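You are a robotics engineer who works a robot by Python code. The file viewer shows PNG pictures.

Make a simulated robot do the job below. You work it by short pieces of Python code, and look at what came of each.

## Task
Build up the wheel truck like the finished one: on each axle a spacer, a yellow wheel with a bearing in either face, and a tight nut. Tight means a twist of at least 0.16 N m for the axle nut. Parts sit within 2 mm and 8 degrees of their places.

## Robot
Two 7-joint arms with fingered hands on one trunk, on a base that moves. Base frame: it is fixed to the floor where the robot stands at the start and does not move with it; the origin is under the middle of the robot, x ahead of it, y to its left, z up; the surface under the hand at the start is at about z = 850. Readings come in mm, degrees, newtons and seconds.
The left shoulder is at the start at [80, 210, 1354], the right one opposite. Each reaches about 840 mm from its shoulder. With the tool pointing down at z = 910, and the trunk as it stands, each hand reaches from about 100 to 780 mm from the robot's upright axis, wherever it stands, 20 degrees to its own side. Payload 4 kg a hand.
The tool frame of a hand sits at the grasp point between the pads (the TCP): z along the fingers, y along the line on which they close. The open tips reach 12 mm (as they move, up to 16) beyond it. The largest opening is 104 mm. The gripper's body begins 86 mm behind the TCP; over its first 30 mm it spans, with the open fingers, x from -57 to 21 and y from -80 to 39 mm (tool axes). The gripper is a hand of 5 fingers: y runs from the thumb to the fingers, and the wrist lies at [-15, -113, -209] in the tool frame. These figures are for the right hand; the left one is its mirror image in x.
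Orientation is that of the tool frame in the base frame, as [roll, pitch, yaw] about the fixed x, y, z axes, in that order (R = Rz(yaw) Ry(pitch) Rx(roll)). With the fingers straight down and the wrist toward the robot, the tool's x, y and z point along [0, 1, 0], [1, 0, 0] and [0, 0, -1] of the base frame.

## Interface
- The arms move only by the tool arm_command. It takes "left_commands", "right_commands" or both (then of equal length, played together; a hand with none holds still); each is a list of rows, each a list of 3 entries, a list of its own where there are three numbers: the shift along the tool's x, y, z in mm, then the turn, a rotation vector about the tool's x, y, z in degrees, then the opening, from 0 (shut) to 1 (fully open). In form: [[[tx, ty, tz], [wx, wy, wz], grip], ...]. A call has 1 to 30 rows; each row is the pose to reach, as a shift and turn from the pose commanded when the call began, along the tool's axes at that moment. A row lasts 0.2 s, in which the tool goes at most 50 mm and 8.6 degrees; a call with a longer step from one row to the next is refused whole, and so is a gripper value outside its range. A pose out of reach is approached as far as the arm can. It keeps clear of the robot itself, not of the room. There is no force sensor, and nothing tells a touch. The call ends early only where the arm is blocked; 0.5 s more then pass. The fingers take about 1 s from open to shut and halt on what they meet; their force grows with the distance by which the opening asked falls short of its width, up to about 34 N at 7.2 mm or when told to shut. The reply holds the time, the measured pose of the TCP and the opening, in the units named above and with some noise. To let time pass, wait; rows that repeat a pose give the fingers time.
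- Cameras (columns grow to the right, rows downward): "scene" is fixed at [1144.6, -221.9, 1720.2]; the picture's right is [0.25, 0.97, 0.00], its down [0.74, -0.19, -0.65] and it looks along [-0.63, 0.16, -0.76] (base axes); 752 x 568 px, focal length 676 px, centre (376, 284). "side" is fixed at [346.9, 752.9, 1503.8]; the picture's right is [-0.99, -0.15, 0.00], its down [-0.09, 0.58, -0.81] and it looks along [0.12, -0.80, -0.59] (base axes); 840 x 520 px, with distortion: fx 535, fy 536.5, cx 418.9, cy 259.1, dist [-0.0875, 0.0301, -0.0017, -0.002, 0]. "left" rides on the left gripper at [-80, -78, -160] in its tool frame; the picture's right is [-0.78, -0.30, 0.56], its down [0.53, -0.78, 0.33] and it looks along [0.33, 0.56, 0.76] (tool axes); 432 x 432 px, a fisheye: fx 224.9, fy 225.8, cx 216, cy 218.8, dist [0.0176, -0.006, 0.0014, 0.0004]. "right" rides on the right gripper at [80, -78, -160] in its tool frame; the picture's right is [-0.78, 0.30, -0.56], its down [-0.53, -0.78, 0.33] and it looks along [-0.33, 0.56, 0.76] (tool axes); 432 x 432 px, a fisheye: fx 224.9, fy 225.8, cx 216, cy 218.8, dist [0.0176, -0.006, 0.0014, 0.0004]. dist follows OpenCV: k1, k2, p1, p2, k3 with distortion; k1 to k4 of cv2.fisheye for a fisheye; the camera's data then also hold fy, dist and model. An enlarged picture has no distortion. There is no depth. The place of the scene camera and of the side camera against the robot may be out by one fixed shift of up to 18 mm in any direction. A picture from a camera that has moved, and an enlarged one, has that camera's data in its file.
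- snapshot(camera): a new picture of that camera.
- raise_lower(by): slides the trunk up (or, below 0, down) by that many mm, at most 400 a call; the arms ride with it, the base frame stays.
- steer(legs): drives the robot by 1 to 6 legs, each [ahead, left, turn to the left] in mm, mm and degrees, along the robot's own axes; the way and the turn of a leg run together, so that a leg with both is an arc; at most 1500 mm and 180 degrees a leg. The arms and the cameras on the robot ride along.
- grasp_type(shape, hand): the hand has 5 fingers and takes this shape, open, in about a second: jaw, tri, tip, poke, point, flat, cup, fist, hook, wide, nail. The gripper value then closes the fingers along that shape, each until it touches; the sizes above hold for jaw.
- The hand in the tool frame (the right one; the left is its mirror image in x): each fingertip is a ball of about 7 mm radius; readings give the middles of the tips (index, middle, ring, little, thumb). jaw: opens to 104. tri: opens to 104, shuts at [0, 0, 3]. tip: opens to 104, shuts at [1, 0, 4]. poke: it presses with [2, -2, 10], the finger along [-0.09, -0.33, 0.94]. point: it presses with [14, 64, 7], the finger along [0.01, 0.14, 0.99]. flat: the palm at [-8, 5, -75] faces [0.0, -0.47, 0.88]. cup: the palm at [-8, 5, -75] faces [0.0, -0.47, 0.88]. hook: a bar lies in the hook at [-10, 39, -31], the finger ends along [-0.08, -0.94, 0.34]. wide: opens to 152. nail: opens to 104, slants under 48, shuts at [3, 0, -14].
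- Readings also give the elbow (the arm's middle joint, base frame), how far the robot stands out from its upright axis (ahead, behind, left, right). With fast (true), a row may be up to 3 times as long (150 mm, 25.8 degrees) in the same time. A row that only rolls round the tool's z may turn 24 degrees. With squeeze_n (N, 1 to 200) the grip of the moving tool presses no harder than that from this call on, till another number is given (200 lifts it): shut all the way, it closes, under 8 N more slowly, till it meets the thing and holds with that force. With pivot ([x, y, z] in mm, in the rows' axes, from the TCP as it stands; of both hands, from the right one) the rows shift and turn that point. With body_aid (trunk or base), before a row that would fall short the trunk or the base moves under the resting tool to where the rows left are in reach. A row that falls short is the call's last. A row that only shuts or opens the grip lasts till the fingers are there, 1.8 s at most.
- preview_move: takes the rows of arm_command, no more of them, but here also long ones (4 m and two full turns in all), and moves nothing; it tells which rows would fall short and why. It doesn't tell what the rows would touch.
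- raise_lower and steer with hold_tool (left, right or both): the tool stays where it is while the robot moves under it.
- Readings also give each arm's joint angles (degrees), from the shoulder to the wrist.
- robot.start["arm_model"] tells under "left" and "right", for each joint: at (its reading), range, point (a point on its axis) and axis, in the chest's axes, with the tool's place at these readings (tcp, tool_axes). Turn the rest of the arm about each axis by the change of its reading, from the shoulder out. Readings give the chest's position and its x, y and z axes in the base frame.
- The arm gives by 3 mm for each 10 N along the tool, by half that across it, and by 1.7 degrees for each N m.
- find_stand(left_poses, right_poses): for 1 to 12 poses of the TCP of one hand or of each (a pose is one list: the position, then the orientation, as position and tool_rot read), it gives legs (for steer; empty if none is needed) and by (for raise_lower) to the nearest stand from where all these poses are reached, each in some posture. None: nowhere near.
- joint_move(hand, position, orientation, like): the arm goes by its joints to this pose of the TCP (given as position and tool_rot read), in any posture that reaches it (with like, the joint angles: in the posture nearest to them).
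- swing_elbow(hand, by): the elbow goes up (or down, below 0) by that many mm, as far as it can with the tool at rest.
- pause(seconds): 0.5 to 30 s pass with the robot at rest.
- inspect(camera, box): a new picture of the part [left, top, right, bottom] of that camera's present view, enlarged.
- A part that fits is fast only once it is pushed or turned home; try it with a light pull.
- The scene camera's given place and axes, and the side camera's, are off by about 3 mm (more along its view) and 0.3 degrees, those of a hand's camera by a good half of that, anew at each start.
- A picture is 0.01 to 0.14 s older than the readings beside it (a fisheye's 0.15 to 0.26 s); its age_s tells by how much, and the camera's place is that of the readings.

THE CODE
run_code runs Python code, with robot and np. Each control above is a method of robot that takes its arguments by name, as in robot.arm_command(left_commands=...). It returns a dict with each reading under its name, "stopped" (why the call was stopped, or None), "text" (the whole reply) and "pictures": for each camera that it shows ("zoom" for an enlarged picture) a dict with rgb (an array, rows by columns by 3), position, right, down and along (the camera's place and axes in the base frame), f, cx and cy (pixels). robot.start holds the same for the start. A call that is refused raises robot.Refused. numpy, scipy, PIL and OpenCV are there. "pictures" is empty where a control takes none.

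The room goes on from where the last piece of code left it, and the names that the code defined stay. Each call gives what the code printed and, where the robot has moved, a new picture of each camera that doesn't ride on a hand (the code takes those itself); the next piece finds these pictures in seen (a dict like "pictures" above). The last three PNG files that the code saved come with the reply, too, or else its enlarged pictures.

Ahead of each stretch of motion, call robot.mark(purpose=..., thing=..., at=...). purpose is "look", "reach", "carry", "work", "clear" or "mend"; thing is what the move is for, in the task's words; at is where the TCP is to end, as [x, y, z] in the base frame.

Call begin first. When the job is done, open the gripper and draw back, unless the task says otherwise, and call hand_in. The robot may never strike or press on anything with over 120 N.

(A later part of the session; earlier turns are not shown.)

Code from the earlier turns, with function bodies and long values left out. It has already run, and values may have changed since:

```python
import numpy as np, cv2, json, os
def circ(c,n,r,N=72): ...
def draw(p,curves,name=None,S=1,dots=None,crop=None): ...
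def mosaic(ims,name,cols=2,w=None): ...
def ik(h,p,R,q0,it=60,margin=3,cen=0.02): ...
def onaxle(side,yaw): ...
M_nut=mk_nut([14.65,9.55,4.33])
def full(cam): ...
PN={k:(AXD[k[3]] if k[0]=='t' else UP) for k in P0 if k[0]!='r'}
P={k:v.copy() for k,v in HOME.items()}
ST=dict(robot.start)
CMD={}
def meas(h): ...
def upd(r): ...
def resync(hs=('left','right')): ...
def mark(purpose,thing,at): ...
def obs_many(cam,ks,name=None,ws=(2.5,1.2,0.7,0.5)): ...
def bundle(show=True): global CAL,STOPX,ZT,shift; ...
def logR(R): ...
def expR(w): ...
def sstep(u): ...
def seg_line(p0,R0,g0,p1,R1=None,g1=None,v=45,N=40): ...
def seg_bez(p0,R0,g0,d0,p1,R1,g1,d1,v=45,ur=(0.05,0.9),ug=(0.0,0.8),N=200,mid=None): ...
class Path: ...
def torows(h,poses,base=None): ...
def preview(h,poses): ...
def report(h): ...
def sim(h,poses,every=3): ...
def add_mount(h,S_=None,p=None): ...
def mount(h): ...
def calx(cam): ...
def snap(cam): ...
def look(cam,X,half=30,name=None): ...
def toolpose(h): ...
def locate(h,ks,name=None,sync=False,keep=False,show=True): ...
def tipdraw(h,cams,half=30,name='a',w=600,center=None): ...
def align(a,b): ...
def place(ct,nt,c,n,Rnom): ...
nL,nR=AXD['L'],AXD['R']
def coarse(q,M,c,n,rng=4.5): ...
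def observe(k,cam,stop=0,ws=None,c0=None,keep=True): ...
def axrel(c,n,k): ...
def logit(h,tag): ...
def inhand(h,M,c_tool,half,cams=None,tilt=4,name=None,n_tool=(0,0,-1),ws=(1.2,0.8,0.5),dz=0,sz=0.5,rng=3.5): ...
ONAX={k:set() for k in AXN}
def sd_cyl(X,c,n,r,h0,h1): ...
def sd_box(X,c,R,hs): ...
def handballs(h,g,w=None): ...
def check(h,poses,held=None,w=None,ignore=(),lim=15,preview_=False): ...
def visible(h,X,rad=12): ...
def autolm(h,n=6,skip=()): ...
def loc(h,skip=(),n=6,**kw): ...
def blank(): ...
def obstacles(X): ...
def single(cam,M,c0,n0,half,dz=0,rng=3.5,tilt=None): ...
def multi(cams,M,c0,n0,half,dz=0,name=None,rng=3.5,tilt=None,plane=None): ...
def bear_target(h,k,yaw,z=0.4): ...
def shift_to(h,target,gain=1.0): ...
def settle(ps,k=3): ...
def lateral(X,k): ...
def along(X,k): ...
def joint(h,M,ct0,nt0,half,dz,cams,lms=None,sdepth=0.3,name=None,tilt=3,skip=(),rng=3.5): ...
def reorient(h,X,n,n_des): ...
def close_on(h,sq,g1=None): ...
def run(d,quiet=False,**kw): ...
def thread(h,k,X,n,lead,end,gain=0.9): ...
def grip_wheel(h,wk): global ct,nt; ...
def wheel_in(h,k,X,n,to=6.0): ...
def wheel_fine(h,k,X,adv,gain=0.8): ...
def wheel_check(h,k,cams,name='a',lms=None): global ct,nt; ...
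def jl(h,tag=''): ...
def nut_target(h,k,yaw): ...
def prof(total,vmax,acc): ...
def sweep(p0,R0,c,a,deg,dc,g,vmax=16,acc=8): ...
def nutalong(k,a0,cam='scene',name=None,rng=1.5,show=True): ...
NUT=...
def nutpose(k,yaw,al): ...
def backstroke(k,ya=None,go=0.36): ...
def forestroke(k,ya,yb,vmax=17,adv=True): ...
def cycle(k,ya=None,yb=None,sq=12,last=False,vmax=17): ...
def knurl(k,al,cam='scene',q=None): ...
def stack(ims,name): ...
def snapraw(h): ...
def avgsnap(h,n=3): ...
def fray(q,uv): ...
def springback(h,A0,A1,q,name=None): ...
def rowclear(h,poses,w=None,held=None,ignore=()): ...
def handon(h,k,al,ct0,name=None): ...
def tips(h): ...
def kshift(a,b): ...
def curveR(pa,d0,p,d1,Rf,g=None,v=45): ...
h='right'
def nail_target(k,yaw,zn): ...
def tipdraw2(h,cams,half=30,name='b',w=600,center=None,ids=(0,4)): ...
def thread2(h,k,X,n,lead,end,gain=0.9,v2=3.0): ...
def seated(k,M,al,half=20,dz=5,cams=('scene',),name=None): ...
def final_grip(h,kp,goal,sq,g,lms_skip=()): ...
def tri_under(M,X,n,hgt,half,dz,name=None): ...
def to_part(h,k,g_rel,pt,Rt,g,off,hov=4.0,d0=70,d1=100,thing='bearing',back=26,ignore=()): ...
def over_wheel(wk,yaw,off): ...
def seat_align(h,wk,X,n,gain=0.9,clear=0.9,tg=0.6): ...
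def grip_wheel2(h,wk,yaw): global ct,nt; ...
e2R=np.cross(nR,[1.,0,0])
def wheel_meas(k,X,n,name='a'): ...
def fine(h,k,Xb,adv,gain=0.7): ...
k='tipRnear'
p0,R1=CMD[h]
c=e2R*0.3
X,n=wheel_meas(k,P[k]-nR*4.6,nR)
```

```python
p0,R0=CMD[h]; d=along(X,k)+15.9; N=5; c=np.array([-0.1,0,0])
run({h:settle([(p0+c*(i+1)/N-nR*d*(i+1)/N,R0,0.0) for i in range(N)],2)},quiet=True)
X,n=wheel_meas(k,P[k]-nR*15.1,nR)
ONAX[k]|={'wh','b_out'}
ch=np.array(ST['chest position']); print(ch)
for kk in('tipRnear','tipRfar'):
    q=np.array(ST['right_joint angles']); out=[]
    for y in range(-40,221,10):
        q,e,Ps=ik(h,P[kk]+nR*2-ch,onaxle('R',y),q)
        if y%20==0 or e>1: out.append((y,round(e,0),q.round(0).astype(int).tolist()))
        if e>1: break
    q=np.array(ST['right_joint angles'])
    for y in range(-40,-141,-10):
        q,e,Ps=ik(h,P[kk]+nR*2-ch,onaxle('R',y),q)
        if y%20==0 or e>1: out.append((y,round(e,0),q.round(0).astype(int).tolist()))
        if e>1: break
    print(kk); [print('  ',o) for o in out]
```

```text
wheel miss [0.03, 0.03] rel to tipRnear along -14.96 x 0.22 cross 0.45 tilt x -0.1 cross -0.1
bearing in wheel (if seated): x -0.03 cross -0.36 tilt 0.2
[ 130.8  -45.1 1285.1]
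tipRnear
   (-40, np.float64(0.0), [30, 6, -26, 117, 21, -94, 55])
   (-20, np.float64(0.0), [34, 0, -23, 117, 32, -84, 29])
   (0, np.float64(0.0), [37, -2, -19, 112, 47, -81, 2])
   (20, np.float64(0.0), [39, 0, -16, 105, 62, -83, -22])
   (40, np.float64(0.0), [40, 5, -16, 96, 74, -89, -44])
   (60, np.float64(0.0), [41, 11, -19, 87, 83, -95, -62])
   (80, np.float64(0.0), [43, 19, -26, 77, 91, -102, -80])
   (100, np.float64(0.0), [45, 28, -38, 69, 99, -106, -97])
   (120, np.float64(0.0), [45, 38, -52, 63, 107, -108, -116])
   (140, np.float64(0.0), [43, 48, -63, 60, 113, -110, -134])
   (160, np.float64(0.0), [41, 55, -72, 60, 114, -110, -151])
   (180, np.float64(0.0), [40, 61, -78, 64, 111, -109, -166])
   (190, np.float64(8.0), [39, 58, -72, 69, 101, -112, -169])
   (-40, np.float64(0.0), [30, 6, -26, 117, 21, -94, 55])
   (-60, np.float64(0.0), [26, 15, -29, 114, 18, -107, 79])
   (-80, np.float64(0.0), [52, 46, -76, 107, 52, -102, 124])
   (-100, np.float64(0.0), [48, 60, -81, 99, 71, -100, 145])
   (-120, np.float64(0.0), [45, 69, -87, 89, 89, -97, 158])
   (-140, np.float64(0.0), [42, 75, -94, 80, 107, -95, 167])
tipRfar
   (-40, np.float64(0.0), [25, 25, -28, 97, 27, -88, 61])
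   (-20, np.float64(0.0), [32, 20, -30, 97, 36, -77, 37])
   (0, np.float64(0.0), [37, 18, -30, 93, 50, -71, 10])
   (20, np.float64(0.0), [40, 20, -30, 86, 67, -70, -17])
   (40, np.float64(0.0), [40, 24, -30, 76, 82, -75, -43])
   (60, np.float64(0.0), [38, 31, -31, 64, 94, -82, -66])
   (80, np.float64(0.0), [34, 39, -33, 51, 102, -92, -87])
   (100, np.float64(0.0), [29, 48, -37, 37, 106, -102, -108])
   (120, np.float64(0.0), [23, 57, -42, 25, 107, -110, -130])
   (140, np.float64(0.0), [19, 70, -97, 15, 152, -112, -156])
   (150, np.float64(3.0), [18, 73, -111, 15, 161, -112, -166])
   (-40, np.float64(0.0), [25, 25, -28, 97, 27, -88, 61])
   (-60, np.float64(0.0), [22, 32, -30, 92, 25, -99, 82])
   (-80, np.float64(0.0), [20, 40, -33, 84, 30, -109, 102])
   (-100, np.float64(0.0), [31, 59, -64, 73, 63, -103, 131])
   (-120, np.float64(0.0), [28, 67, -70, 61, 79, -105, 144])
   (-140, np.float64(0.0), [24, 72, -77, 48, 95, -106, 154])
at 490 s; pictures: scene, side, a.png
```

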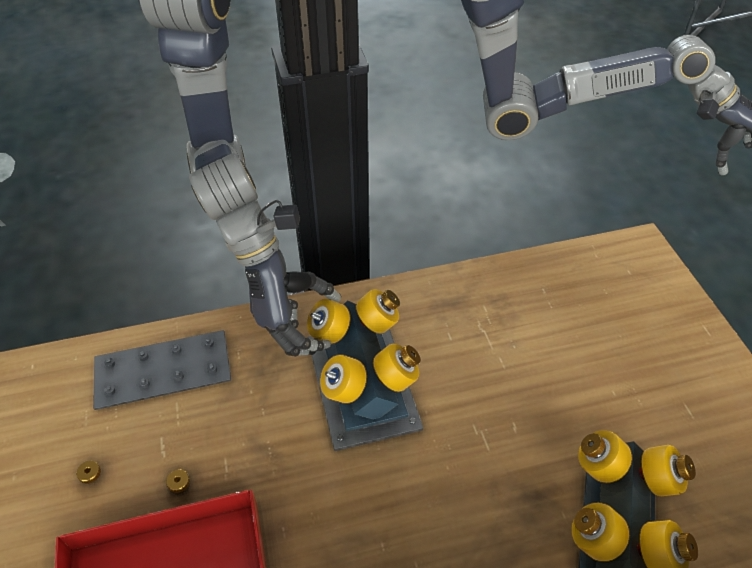

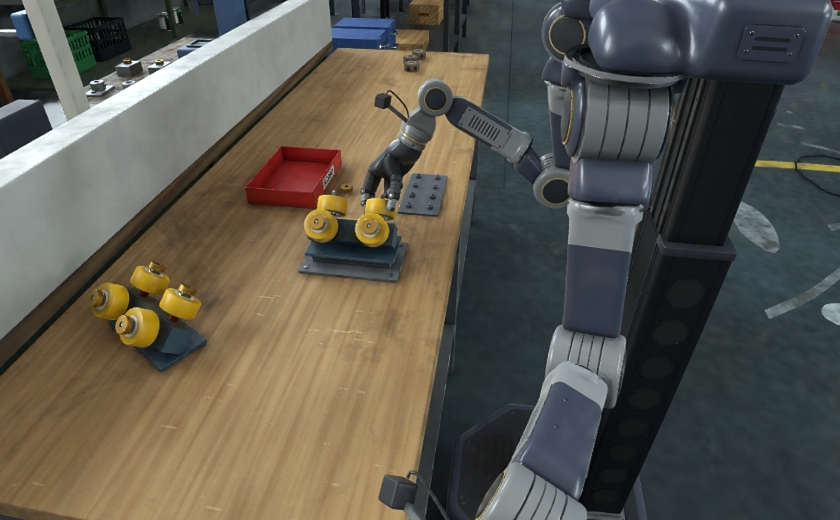

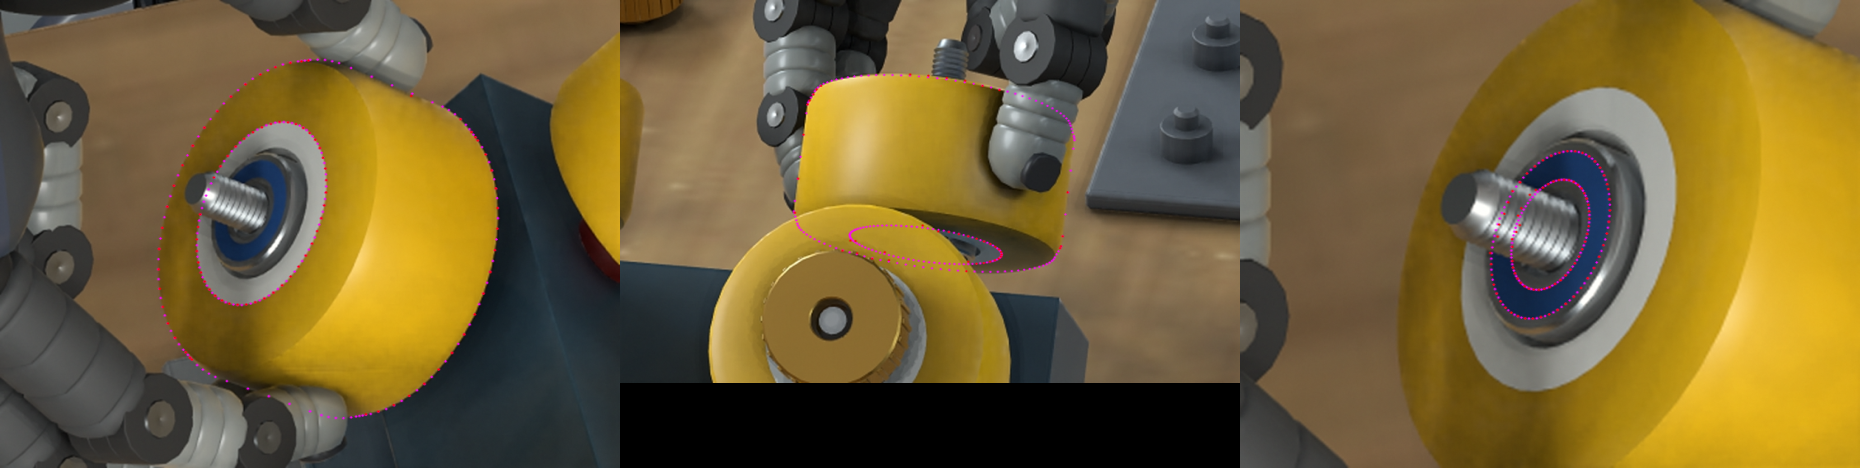

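```python
pt,Rt=nut_target(h,'n4',40)
rel,pl,ok=to_part(h,k,0.72,pt,Rt,0.42,[0.0,-0.5,-0.5],hov=4.5,d0=70,d1=100,back=36,ignore=('n4',))
if ok:
    mark('clear','yellow wheel',CMD[h][0]+nR*34); run({h:rel*2},quiet=True)
    mark('reach','axle nut',pt); run({h:settle(pl)},quiet=True)
    p,R=loc(h,name='b'); print(R.T@(P['n4']-p),tips(h))
    X,n=wheel_meas(k,P[k]-nR*15.1,nR)
```

```text
right 21 rows; ik err 0.0 joint use 0.89 end q [ 61.  51. -48.  45.  71. -74. -75.] elbow [ 305. -458. 1085.] | near (mm,row,ball): {'tipRnear_wheel': (4.4, 0, 0), 'tipRfar_wheel': (19.7, 0, 3), 'table': (5.9, 20, 1)}
tipRnear_wheel 4 | tipRnear_wheel 9 | tipRnear_wheel 26 | tipRnear 39 | tipRnear 56 | tipRnear 80 | tipRnear 106 | table 127 | table 127 | n3 118 | n3 112 | n3 106 | n3 102 | n4 88 | n4 69 | n4 49 | n4 30 | n4 18 | n4 10 | n4 7 | n4 5
every row is in reach
locate right [ 651.22 -507.43  867.78] vs cmd [-0.33 -0.47 -0.48] [ 0.03 -0.15  0.14] vs reading [ 0.02 -0.13 -0.62] res {'n4': 0.9, 'n3': 0.6}
[-0.52  1.24  4.52] [[9.2, 29.1, 3.8], [-8.8, 28.8, 4.1], [0.0, -29.8, 3.5]]
wheel miss [0.04, 0.04] rel to tipRnear along -15.07 x -0.17 cross -0.80 tilt x -0.2 cross -0.2
bearing in wheel (if seated): x 0.25 cross 0.55 tilt 0.5
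at 497 s; pictures: scene, side, b.png, a.png
```

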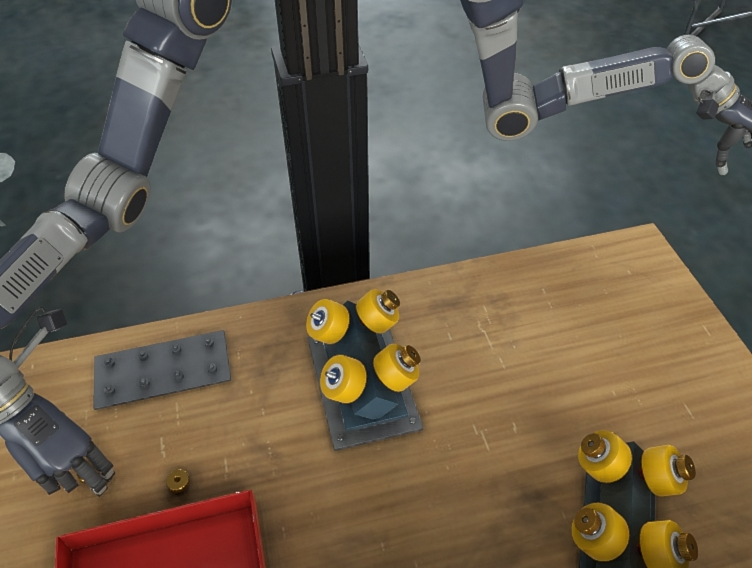

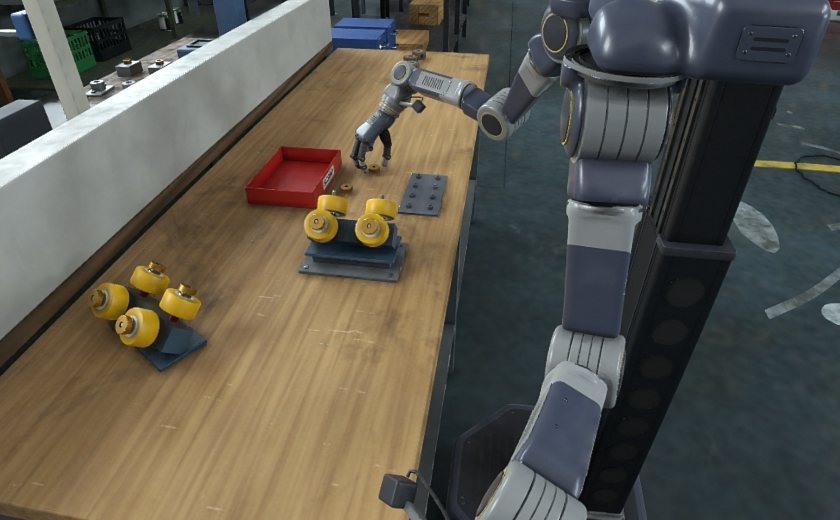

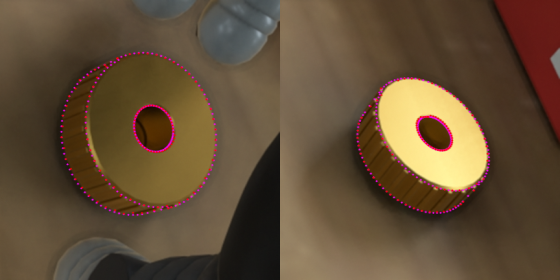

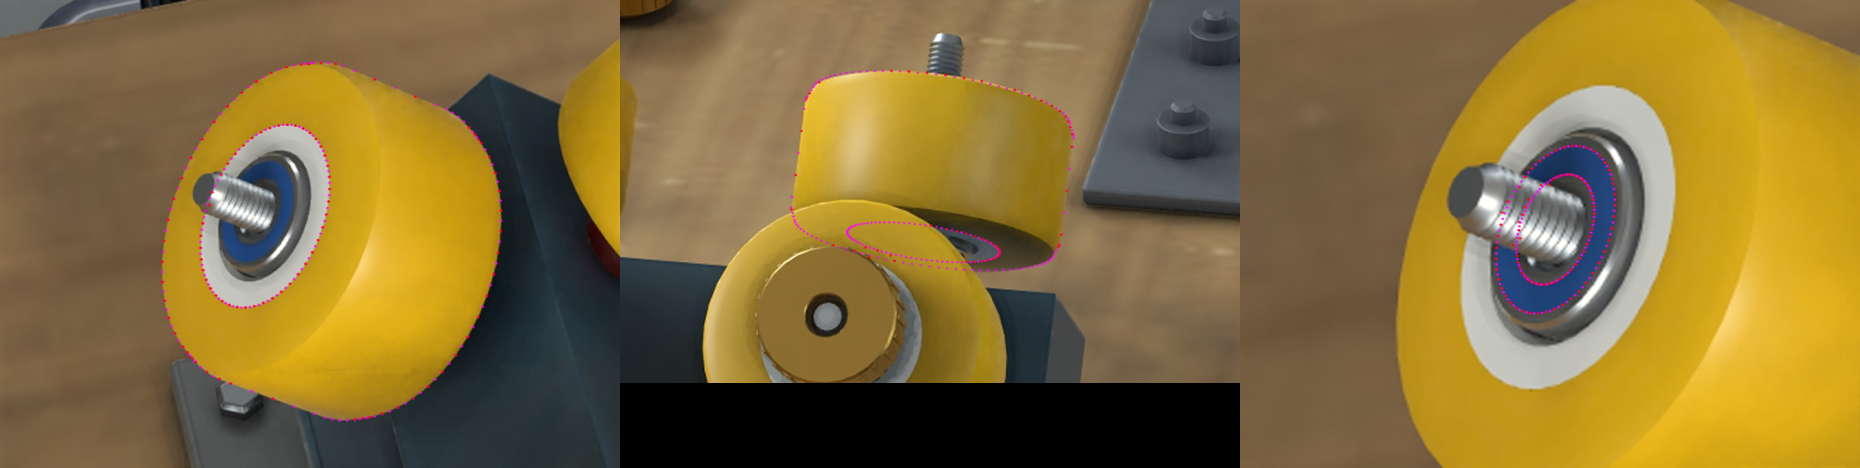

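```python
final_grip(h,'n4',[-0.4,1.0,0.0],12,0.38)
X,n,ct,nt=joint(h,M_nut,np.array([-0.5,0.8,-0.3]),np.array([0,0,-1.]),26,5,['side'],name='a',sdepth=2); print(X-P['n4'],n)
k='tipRnear'; y0=150
pp,Rp=place(ct,nt,P[k]+nR*19,nR,onaxle('R',y0)); pp=pp-np.array([0.5,0,0])
pl=Path(h).by([0,0,20],v=16).curve([0,0,90],pp+nR*12,Rp,nR*70,v=45,ur=(0.05,0.95)).line(pp,v=8).rows(acc=8)
sw=[(P[k]+nR*1,onaxle('R',y),0.36) for y in np.r_[np.linspace(y0,-60,14),np.linspace(-60,172,14)]]
check(h,pl+sw,held=(ct,nt,15,14),w=23,ignore=(k,k+'_wheel'),lim=40); print(preview(h,pl)[:300].split('\n')[0]); rowclear(h,pl,w=23,held=(ct,nt,15,14))
rowclear(h,sw,ignore=(k,k+'_wheel','block'))
```

```text
opening 22.9 [[9.6, 16.6, 4.1], [-9.3, 17.6, 4.0], [0.2, -19.0, 3.2]]
joint [ 652.89 -506.55  863.61] sig [0.11 0.3  0.18] in tool [-0.9  -0.01 -1.43] [-0.    0.01 -1.  ] tool-cmd [ 0.54  1.05 -1.56] 
   lm {'n3': 0.9} part [ 0.2 -0.1 -0.5  0.3  0.3]
[0.38 0.49 0.35] [0. 0. 1.]
right 50 rows; ik err 0.1 joint use 0.96 end q [  40.   59.  -76.   62.  113. -109. -160.] elbow [ 390. -437. 1125.] | near (mm,row,ball): {'table': (6.3, 0, 1), 'tipRfar_wheel': (30.8, 40, 4)}
every row is in reach
table 11 | table 27 | table 44 | table 58 | table 71 | table 84 | table 94 | table 103 | table 111 | table 118 | table 124 | table 129 | tipRnear 126 | tipRnear 106 | tipRnear 87 | tipRnear 69 | tipRnear 55 | tipRnear 43 | tipRnear 33 | tipRnear 23 | tipRnear 16 | tipRnear 11
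tipRfar_wheel 41 | tipLnear_wheel 43 | tipLnear_wheel 42 | tipLnear_wheel 42 | tipLnear_wheel 42 | tipLnear_wheel 42 | tipRfar_wheel 41 | tipRfar_wheel 35 | tipRfar_wheel 31 | tipRfar_wheel 31 | tipRfar_wheel 31 | tipRfar_wheel 32 | tipRfar_wheel 38 | tipRfar_wheel 43 | tipRfar_wheel 43 | tipRfar_wheel 37 | tipRfar_wheel 32 | tipRfar_wheel 31 | tipRfar_wheel 31 | tipRfar_wheel 33 | tipRfar_wheel 39 | tipLnear_wheel 42 | tipLnear_wheel 42 | tipLnear_wheel 42 | tipLnear_wheel 42 | tipLnear_wheel 43 | tipRfar_wheel 40 | tipRfar_wheel 37
at 500 s; pictures: scene, side, a.png
```

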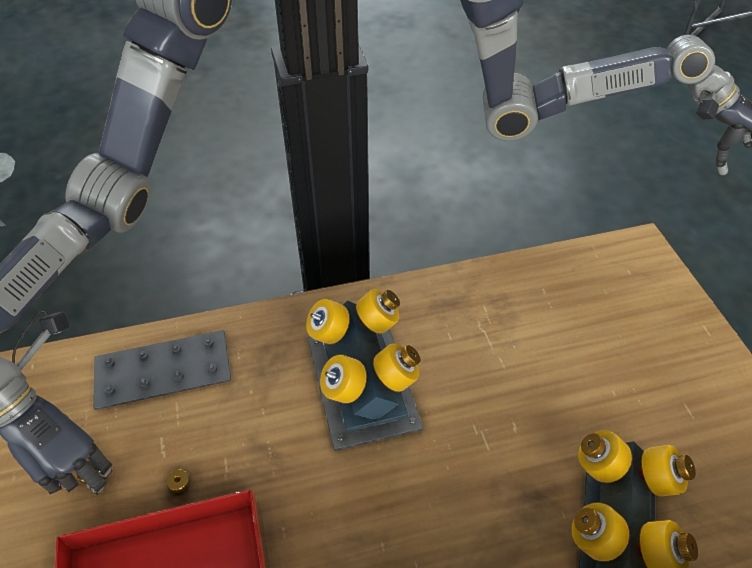

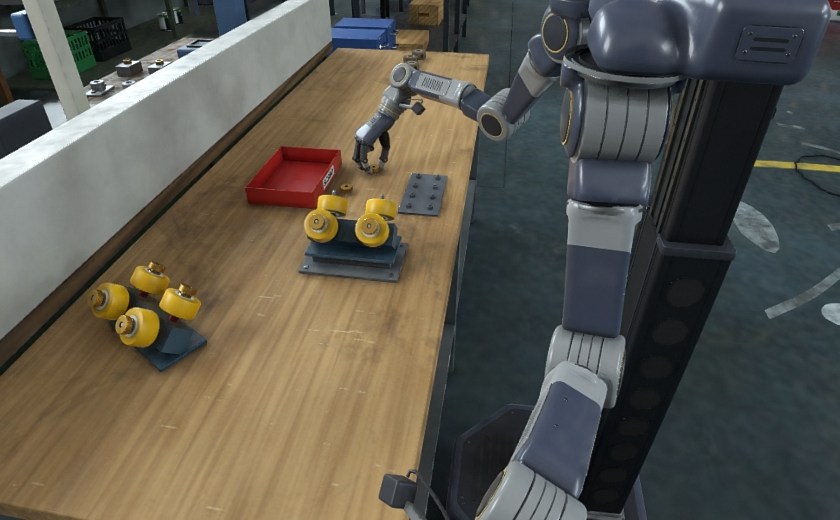

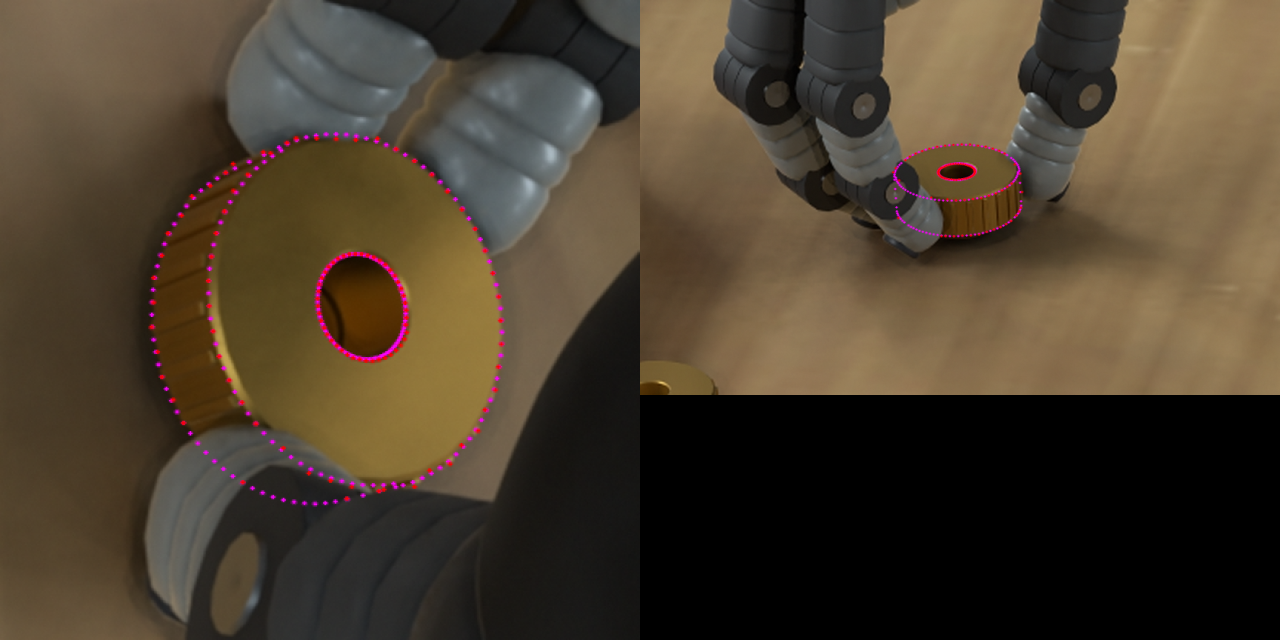

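```python
mark('carry','axle nut',pp); run({h:settle(pl)},quiet=True); print(ST['right_opening'],ST['right_joint angles'],autolm(h))
P_save=None
lm=[x for x in('n3','tipRfar') if visible(h,P[x],8)]; print(lm)
X,n,ct,nt=joint(h,M_nut,ct,nt,26,5,['scene'],name='a',sdepth=1.0,lms=lm or ['n3'],rng=4.5); axrel(X,n,k)
q=look('side',X-nR*8,26); mosaic([draw(q,[circ(X,n,14.7,40),circ(X-n*9.5,n,14.7,40),circ(X-n*14,n,6.5,24),circ(P[k],nR,2.7,16)])]+joint.ims,'b',cols=1+len(joint.ims),w=620)
```

```text
22.3 [45.1, 53.5, -70.1, 61.4, 116.7, -110.6, -141.8] []
['tipRfar']
joint [ 552.04 -185.34  985.78] sig [0.13 0.08 0.14] in tool [-1.54  0.45 -0.24] [ 0.01  0.02 -1.  ] tool-cmd [-0.53 -0.99  0.58] 
   lm {'tipRfar': 0.3} part [ 0.1 -0.1  1.4 -0.   0.3]
rel to tipRnear along 18.93 x -1.10 cross 0.49 tilt x -1.1 cross -0.7
at 505 s; pictures: scene, side, a.png, b.png
```

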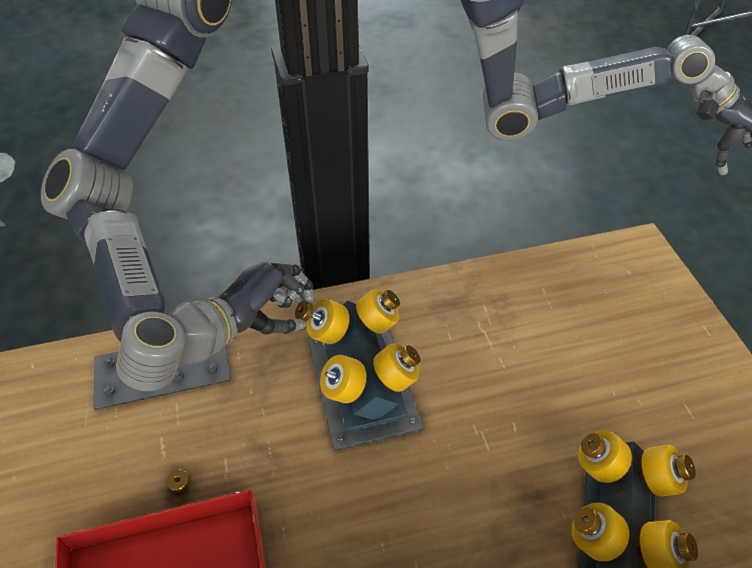

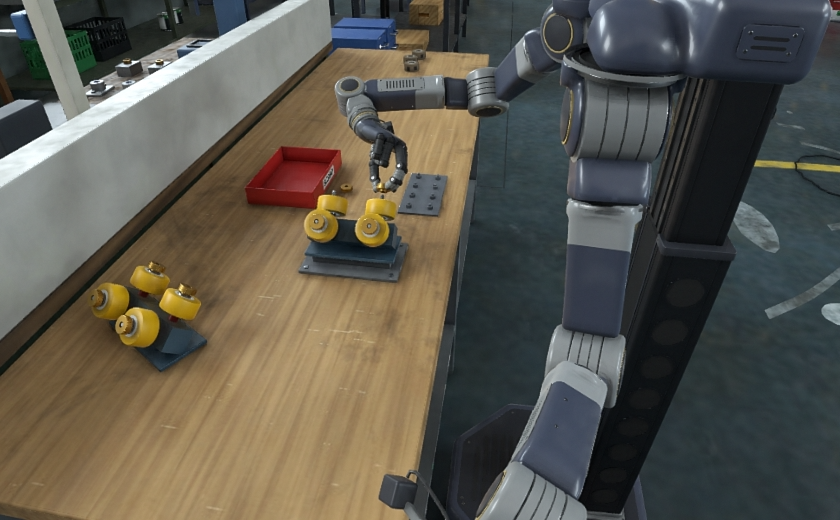

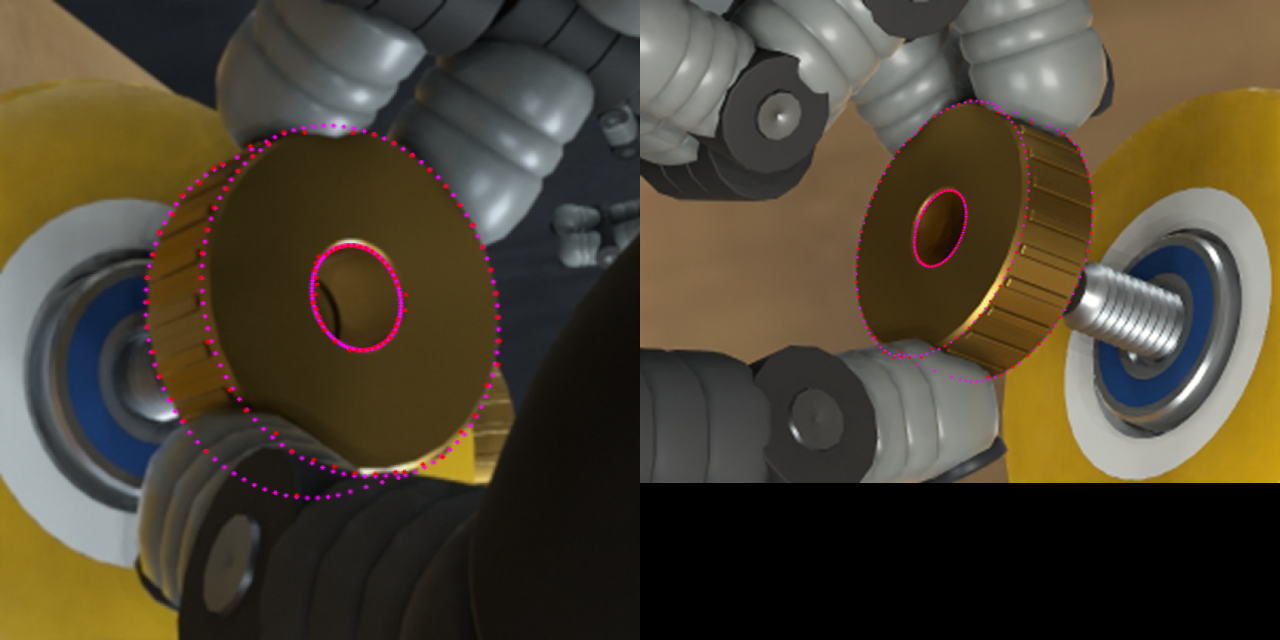

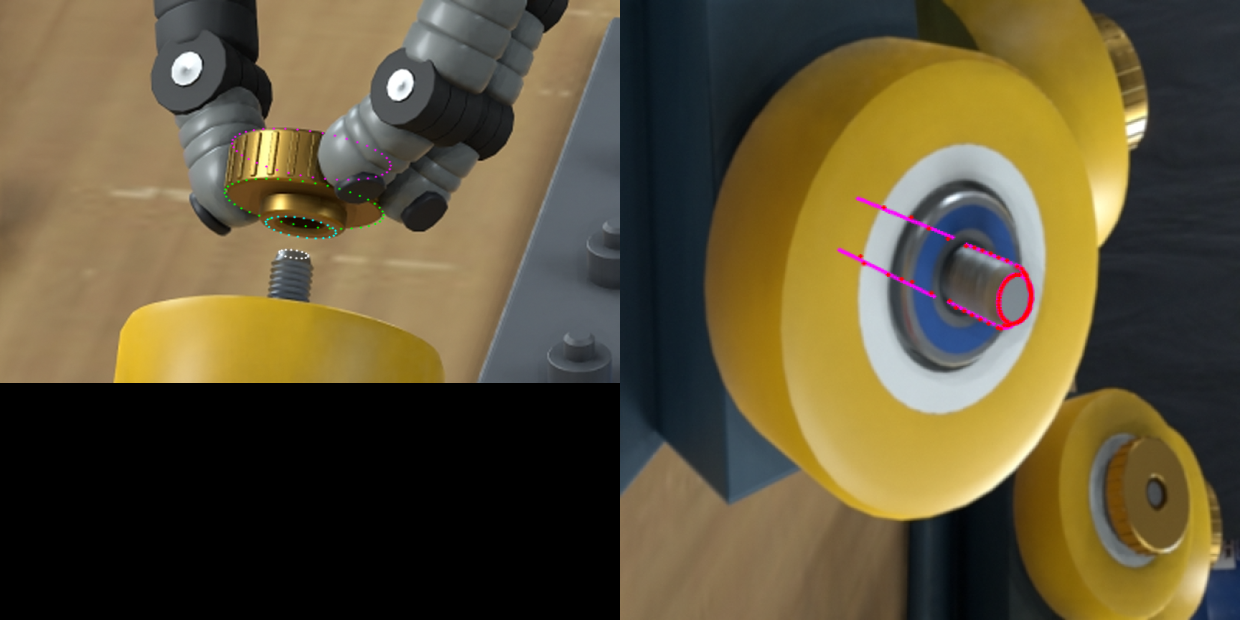

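```python
def nut_on(h,k,X,n,gain=0.7):
    a=PN[k]; p0,R1=reorient(h,X,n,a); p1=p0-lateral(X,k)*gain; d=along(X,k)
    mark('carry','axle nut',p1-a*(d-5.3))
    run({h:settle(Path(h).line(p1-a*(d-15.8),R1,v=1.4).by(-a*4.0,v=1.8).by(-a*6.5,v=2.5).rows(acc=3))},quiet=True)
nut_on(h,k,X,n)
X,n,ct,nt=joint(h,M_nut,ct,nt,26,5,['scene'],name='a',sdepth=0.8,lms=lm); axrel(X,n,k); al=nutalong(k,along(X,k)); print(tips(h))
```

```text
joint [ 553.23 -176.8   976.47] sig [0.14 0.08 0.14] in tool [-1.19  0.88 -0.93] [ 0.01  0.01 -1.  ] tool-cmd [ 0.44 -1.29  0.72] 
   lm {'tipRfar': 0.1} part [ 0.  -0.1 -0.7  0.1  0.1]
rel to tipRnear along 6.31 x 0.09 cross -0.05 tilt x 0.1 cross -0.0
nut along 6.29 (scene, miss 0.01)
[[8.8, 17.0, 3.2], [-8.8, 18.5, 3.2], [1.4, -19.2, 2.3]]
at 507 s; pictures: scene, side, a.png
```

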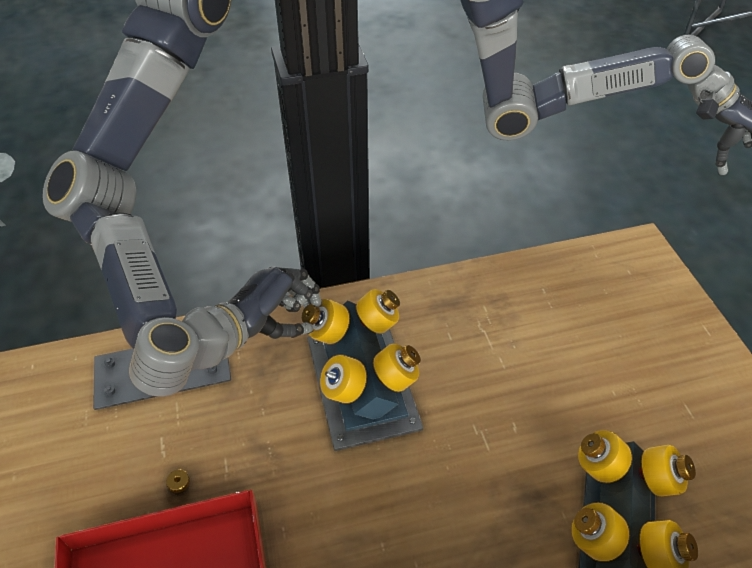

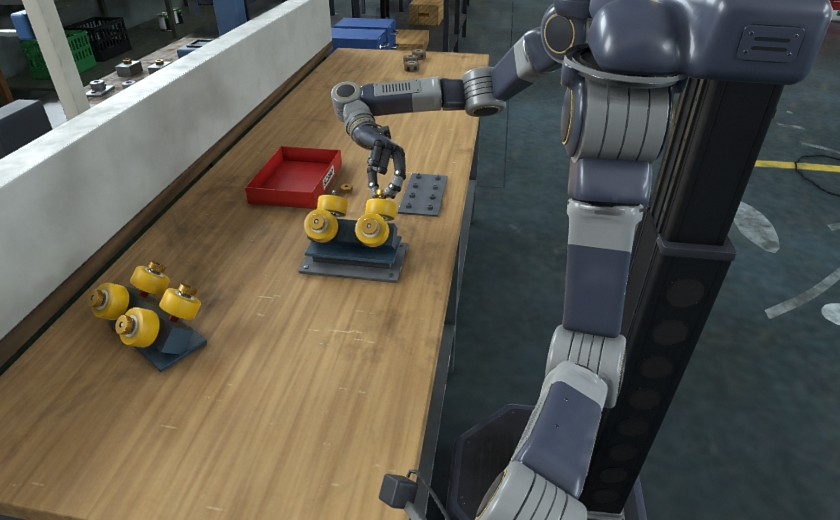

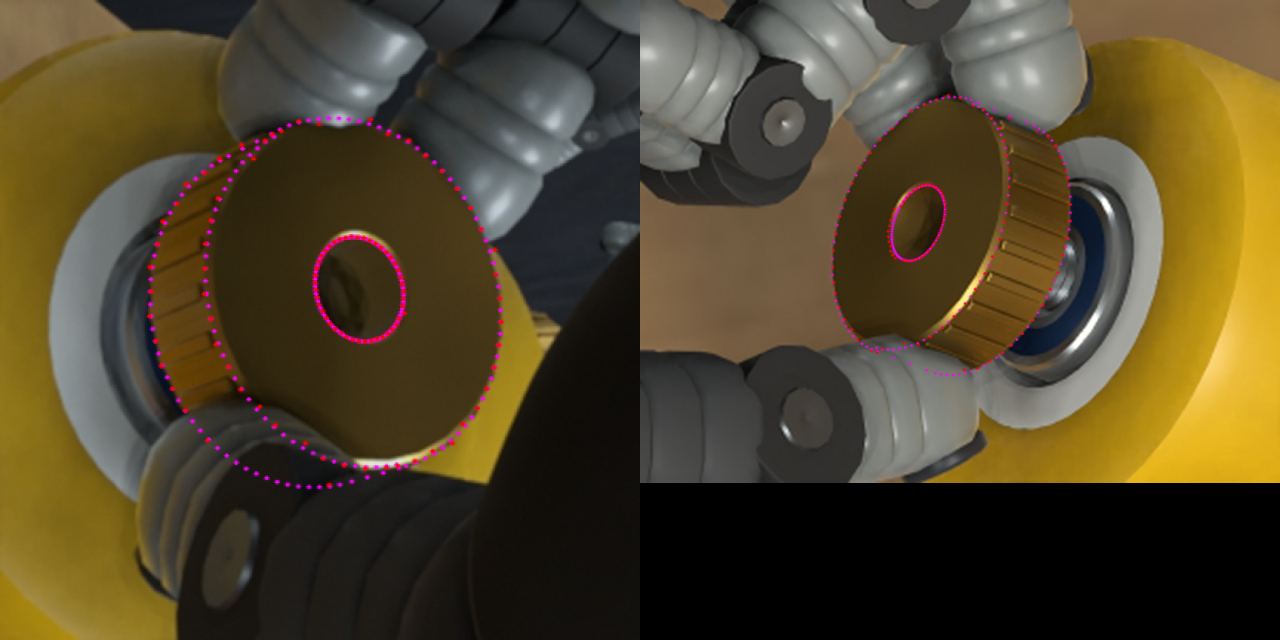

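```python
p,R=toolpose(h); p0,R0=CMD[h]; c=X-(p-p0)
s1=sweep(p0,R0,c,nR,208,-nR*0.7+np.array([-0.2,0.3,0.3]),0.0,vmax=17)
mark('work','axle nut',s1[-1][0]); run({h:settle(s1,2)},quiet=True)
al=nutalong(k,5.6); lm=[x for x in('n3','tipRfar') if visible(h,P[x],8)]; print(lm,ST['right_joint angles'])
X,n,ct,nt=joint(h,M_nut,ct,nt,26,5,['scene'],name='a',sdepth=0.8,lms=lm or ['n3']); axrel(X,n,k)
```

```text
nut along 5.55 (scene, miss 0.00)
['n3', 'tipRfar'] [63.0, 32.4, -77.8, 116.5, 35.3, -95.5, 98.6]
joint [ 553.4  -176.27  976.32] sig [0.21 0.07 0.29] in tool [-1.72  0.53 -1.13] [ 0.02  0.02 -1.  ] tool-cmd [ 1.45 -1.44  0.63] 
   lm {'n3': 0.9, 'tipRfar': 0.6} part [-0.1  0.1 -0.1 -0.2  0.1]
rel to tipRnear along 5.83 x 0.26 cross 0.22 tilt x 0.4 cross -0.1
at 511 s; pictures: scene, side, a.png
```

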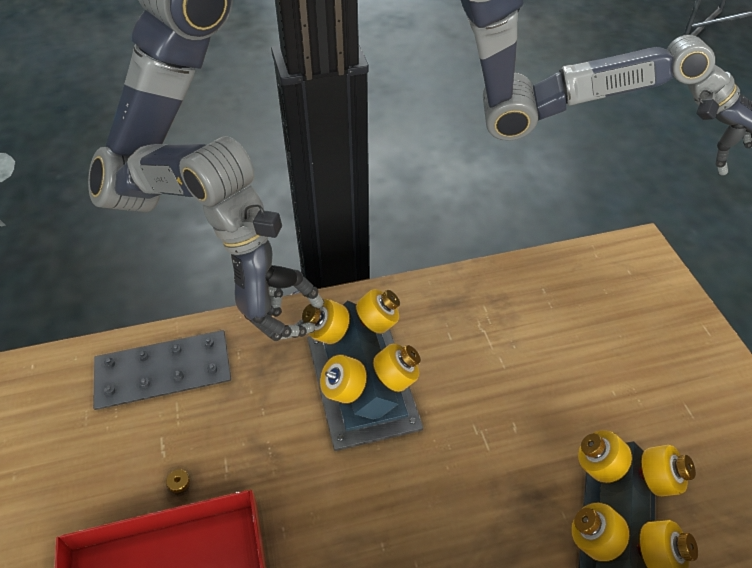

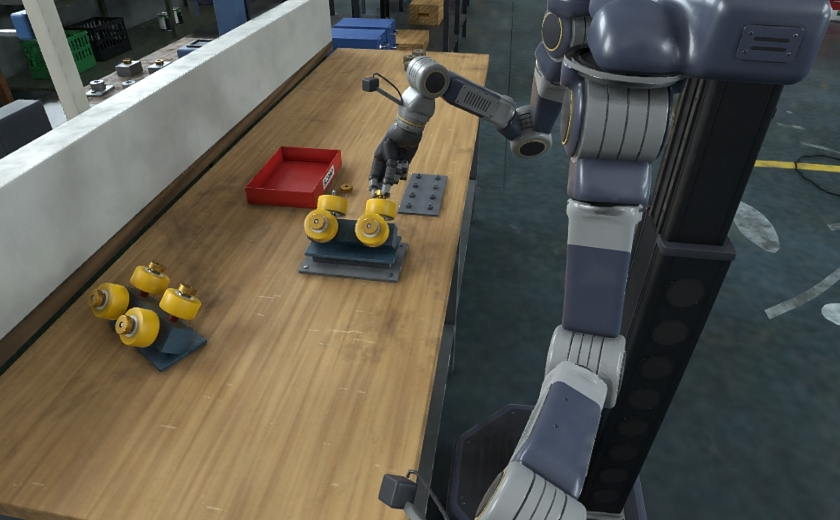

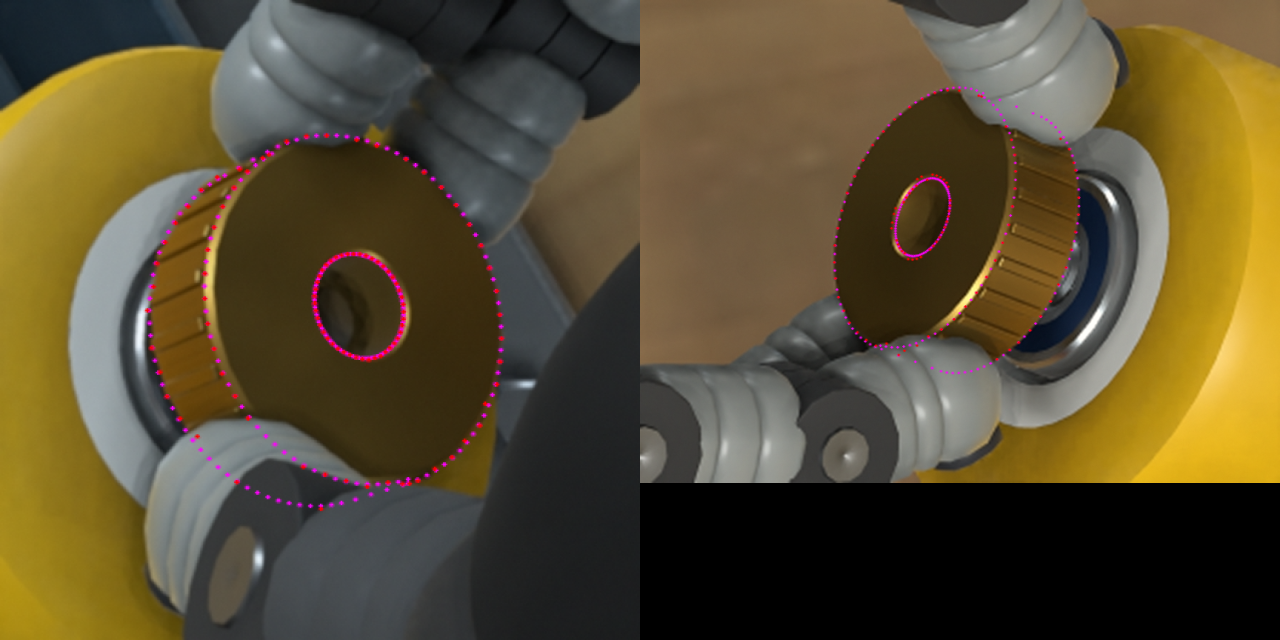

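```python
NUT[k]=dict(h='right',y0=170,y1=-58,o0=np.array([0.0,-0.8,0.2]),o1=np.array([1.2,-0.9,0.1]),ct=np.array([-0.8,0.8,-1.0]),yaw=-58,al=5.55)
b,ya=backstroke(k); print(preview(h,b)[:200].split('\n')[0])
cycle(k); al=nutalong(k,NUT[k]['al']); print(NUT[k]['al'],ST['right_opening'])
if abs(al-NUT[k]['al'])<0.15:
    for i in range(4): cycle(k,last=i==3)
    al=nutalong(k,NUT[k]['al']); print(NUT[k]['al'],ST['right_opening'],tips(h))
    X,n,ct,nt=joint(h,M_nut,NUT[k]['ct'],np.array([0,0,-1.]),26,5,['scene'],name='a',sdepth=0.8,lms=lm); axrel(X,n,k)
```

```text
right hand would fall short: row 11, 12, 13, 14, 15 (row 11: joint 5, 7 at its end (1 is at the shoulder); short by 1.0 mm and 48.0 degrees; another posture of the arm reaches the last pose; with body
nut along 4.82 (scene, miss 0.02)
4.771 20.3
nut along 1.65 (scene, miss 0.01)
1.6550000000000002 21.8 [[7.7, 18.7, 3.7], [-8.9, 18.2, 3.4], [1.2, -18.2, 3.2]]
joint [ 552.9  -173.47  972.9 ] sig [0.19 0.07 0.27] in tool [-0.8   1.43 -1.29] [ 0.01  0.   -1.  ] tool-cmd [ 0.63 -0.31 -0.04] 
   lm {'n3': 0.4, 'tipRfar': 0.3} part [-0.1  0.1  0.  -0.2  0.1]
rel to tipRnear along 1.44 x -0.24 cross -0.22 tilt x 0.4 cross 0.2
at 561 s; pictures: scene, side, a.png
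```

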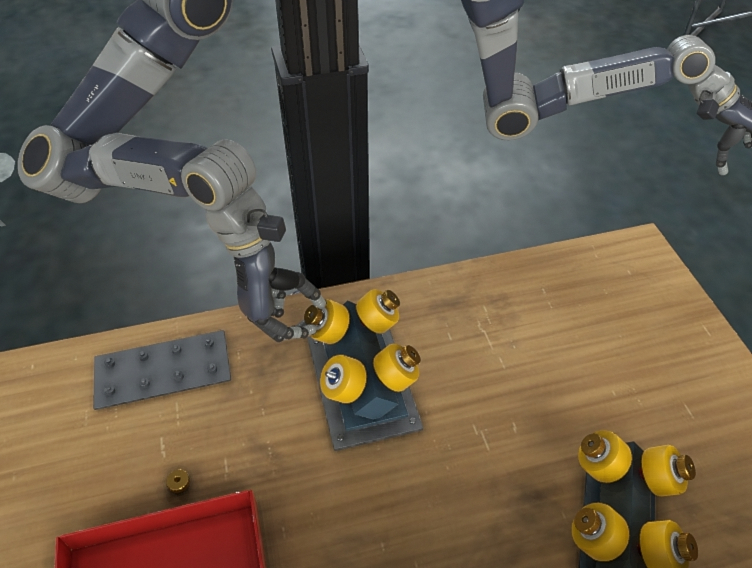

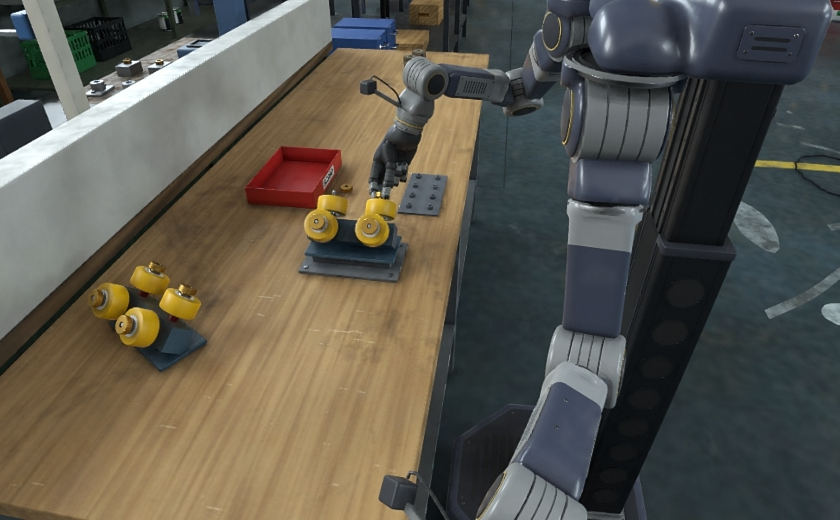

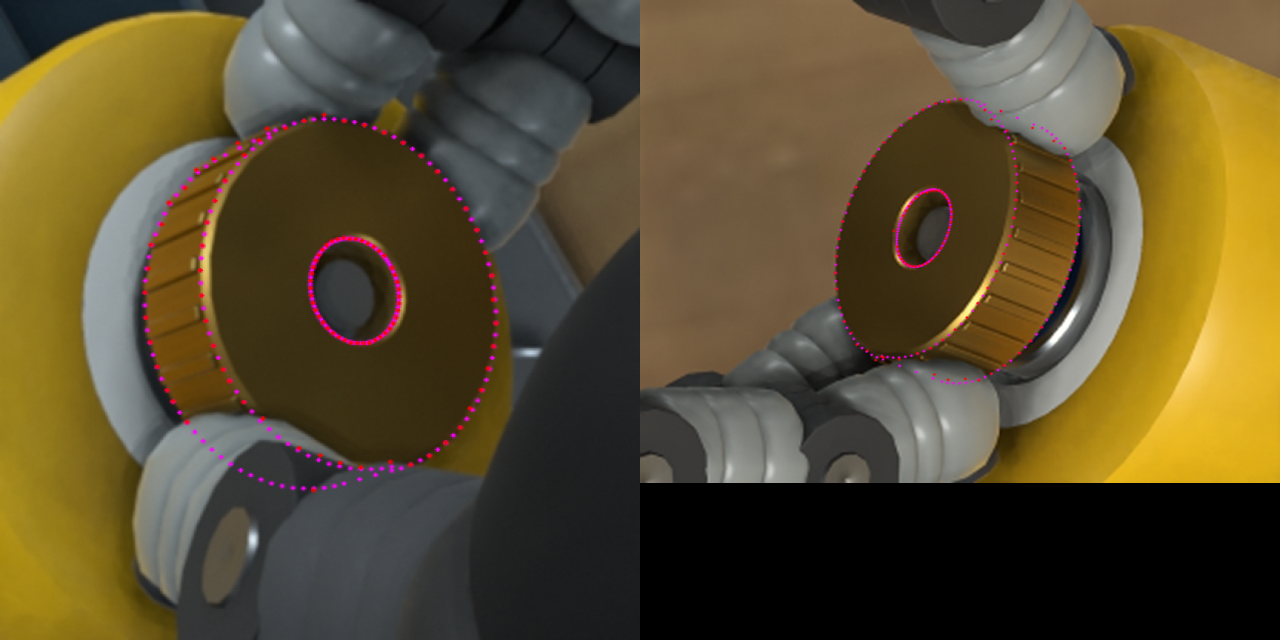

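```python
NUT[k]['al']=1.6; NUT[k]['ct']=np.array([-0.2,0.9,-1.3])
cycle(k,ya=85,yb=-25,sq=26,last=True,vmax=13); NUT[k]['al']=1.3
K=[knurl(k,1.3)]; print(nutalong(k,1.3),ST['right_opening'],tips(h))
tipdraw(h,['right','scene'],half=30,name='a')
```

```text
nut along 1.31 (scene, miss 0.03)
1.3106209456286553 17.7 [[10.2, 15.7, 2.7], [-9.1, 18.9, 4.0], [-0.8, -17.5, 3.3]]
at 568 s; pictures: scene, side, a.png
```

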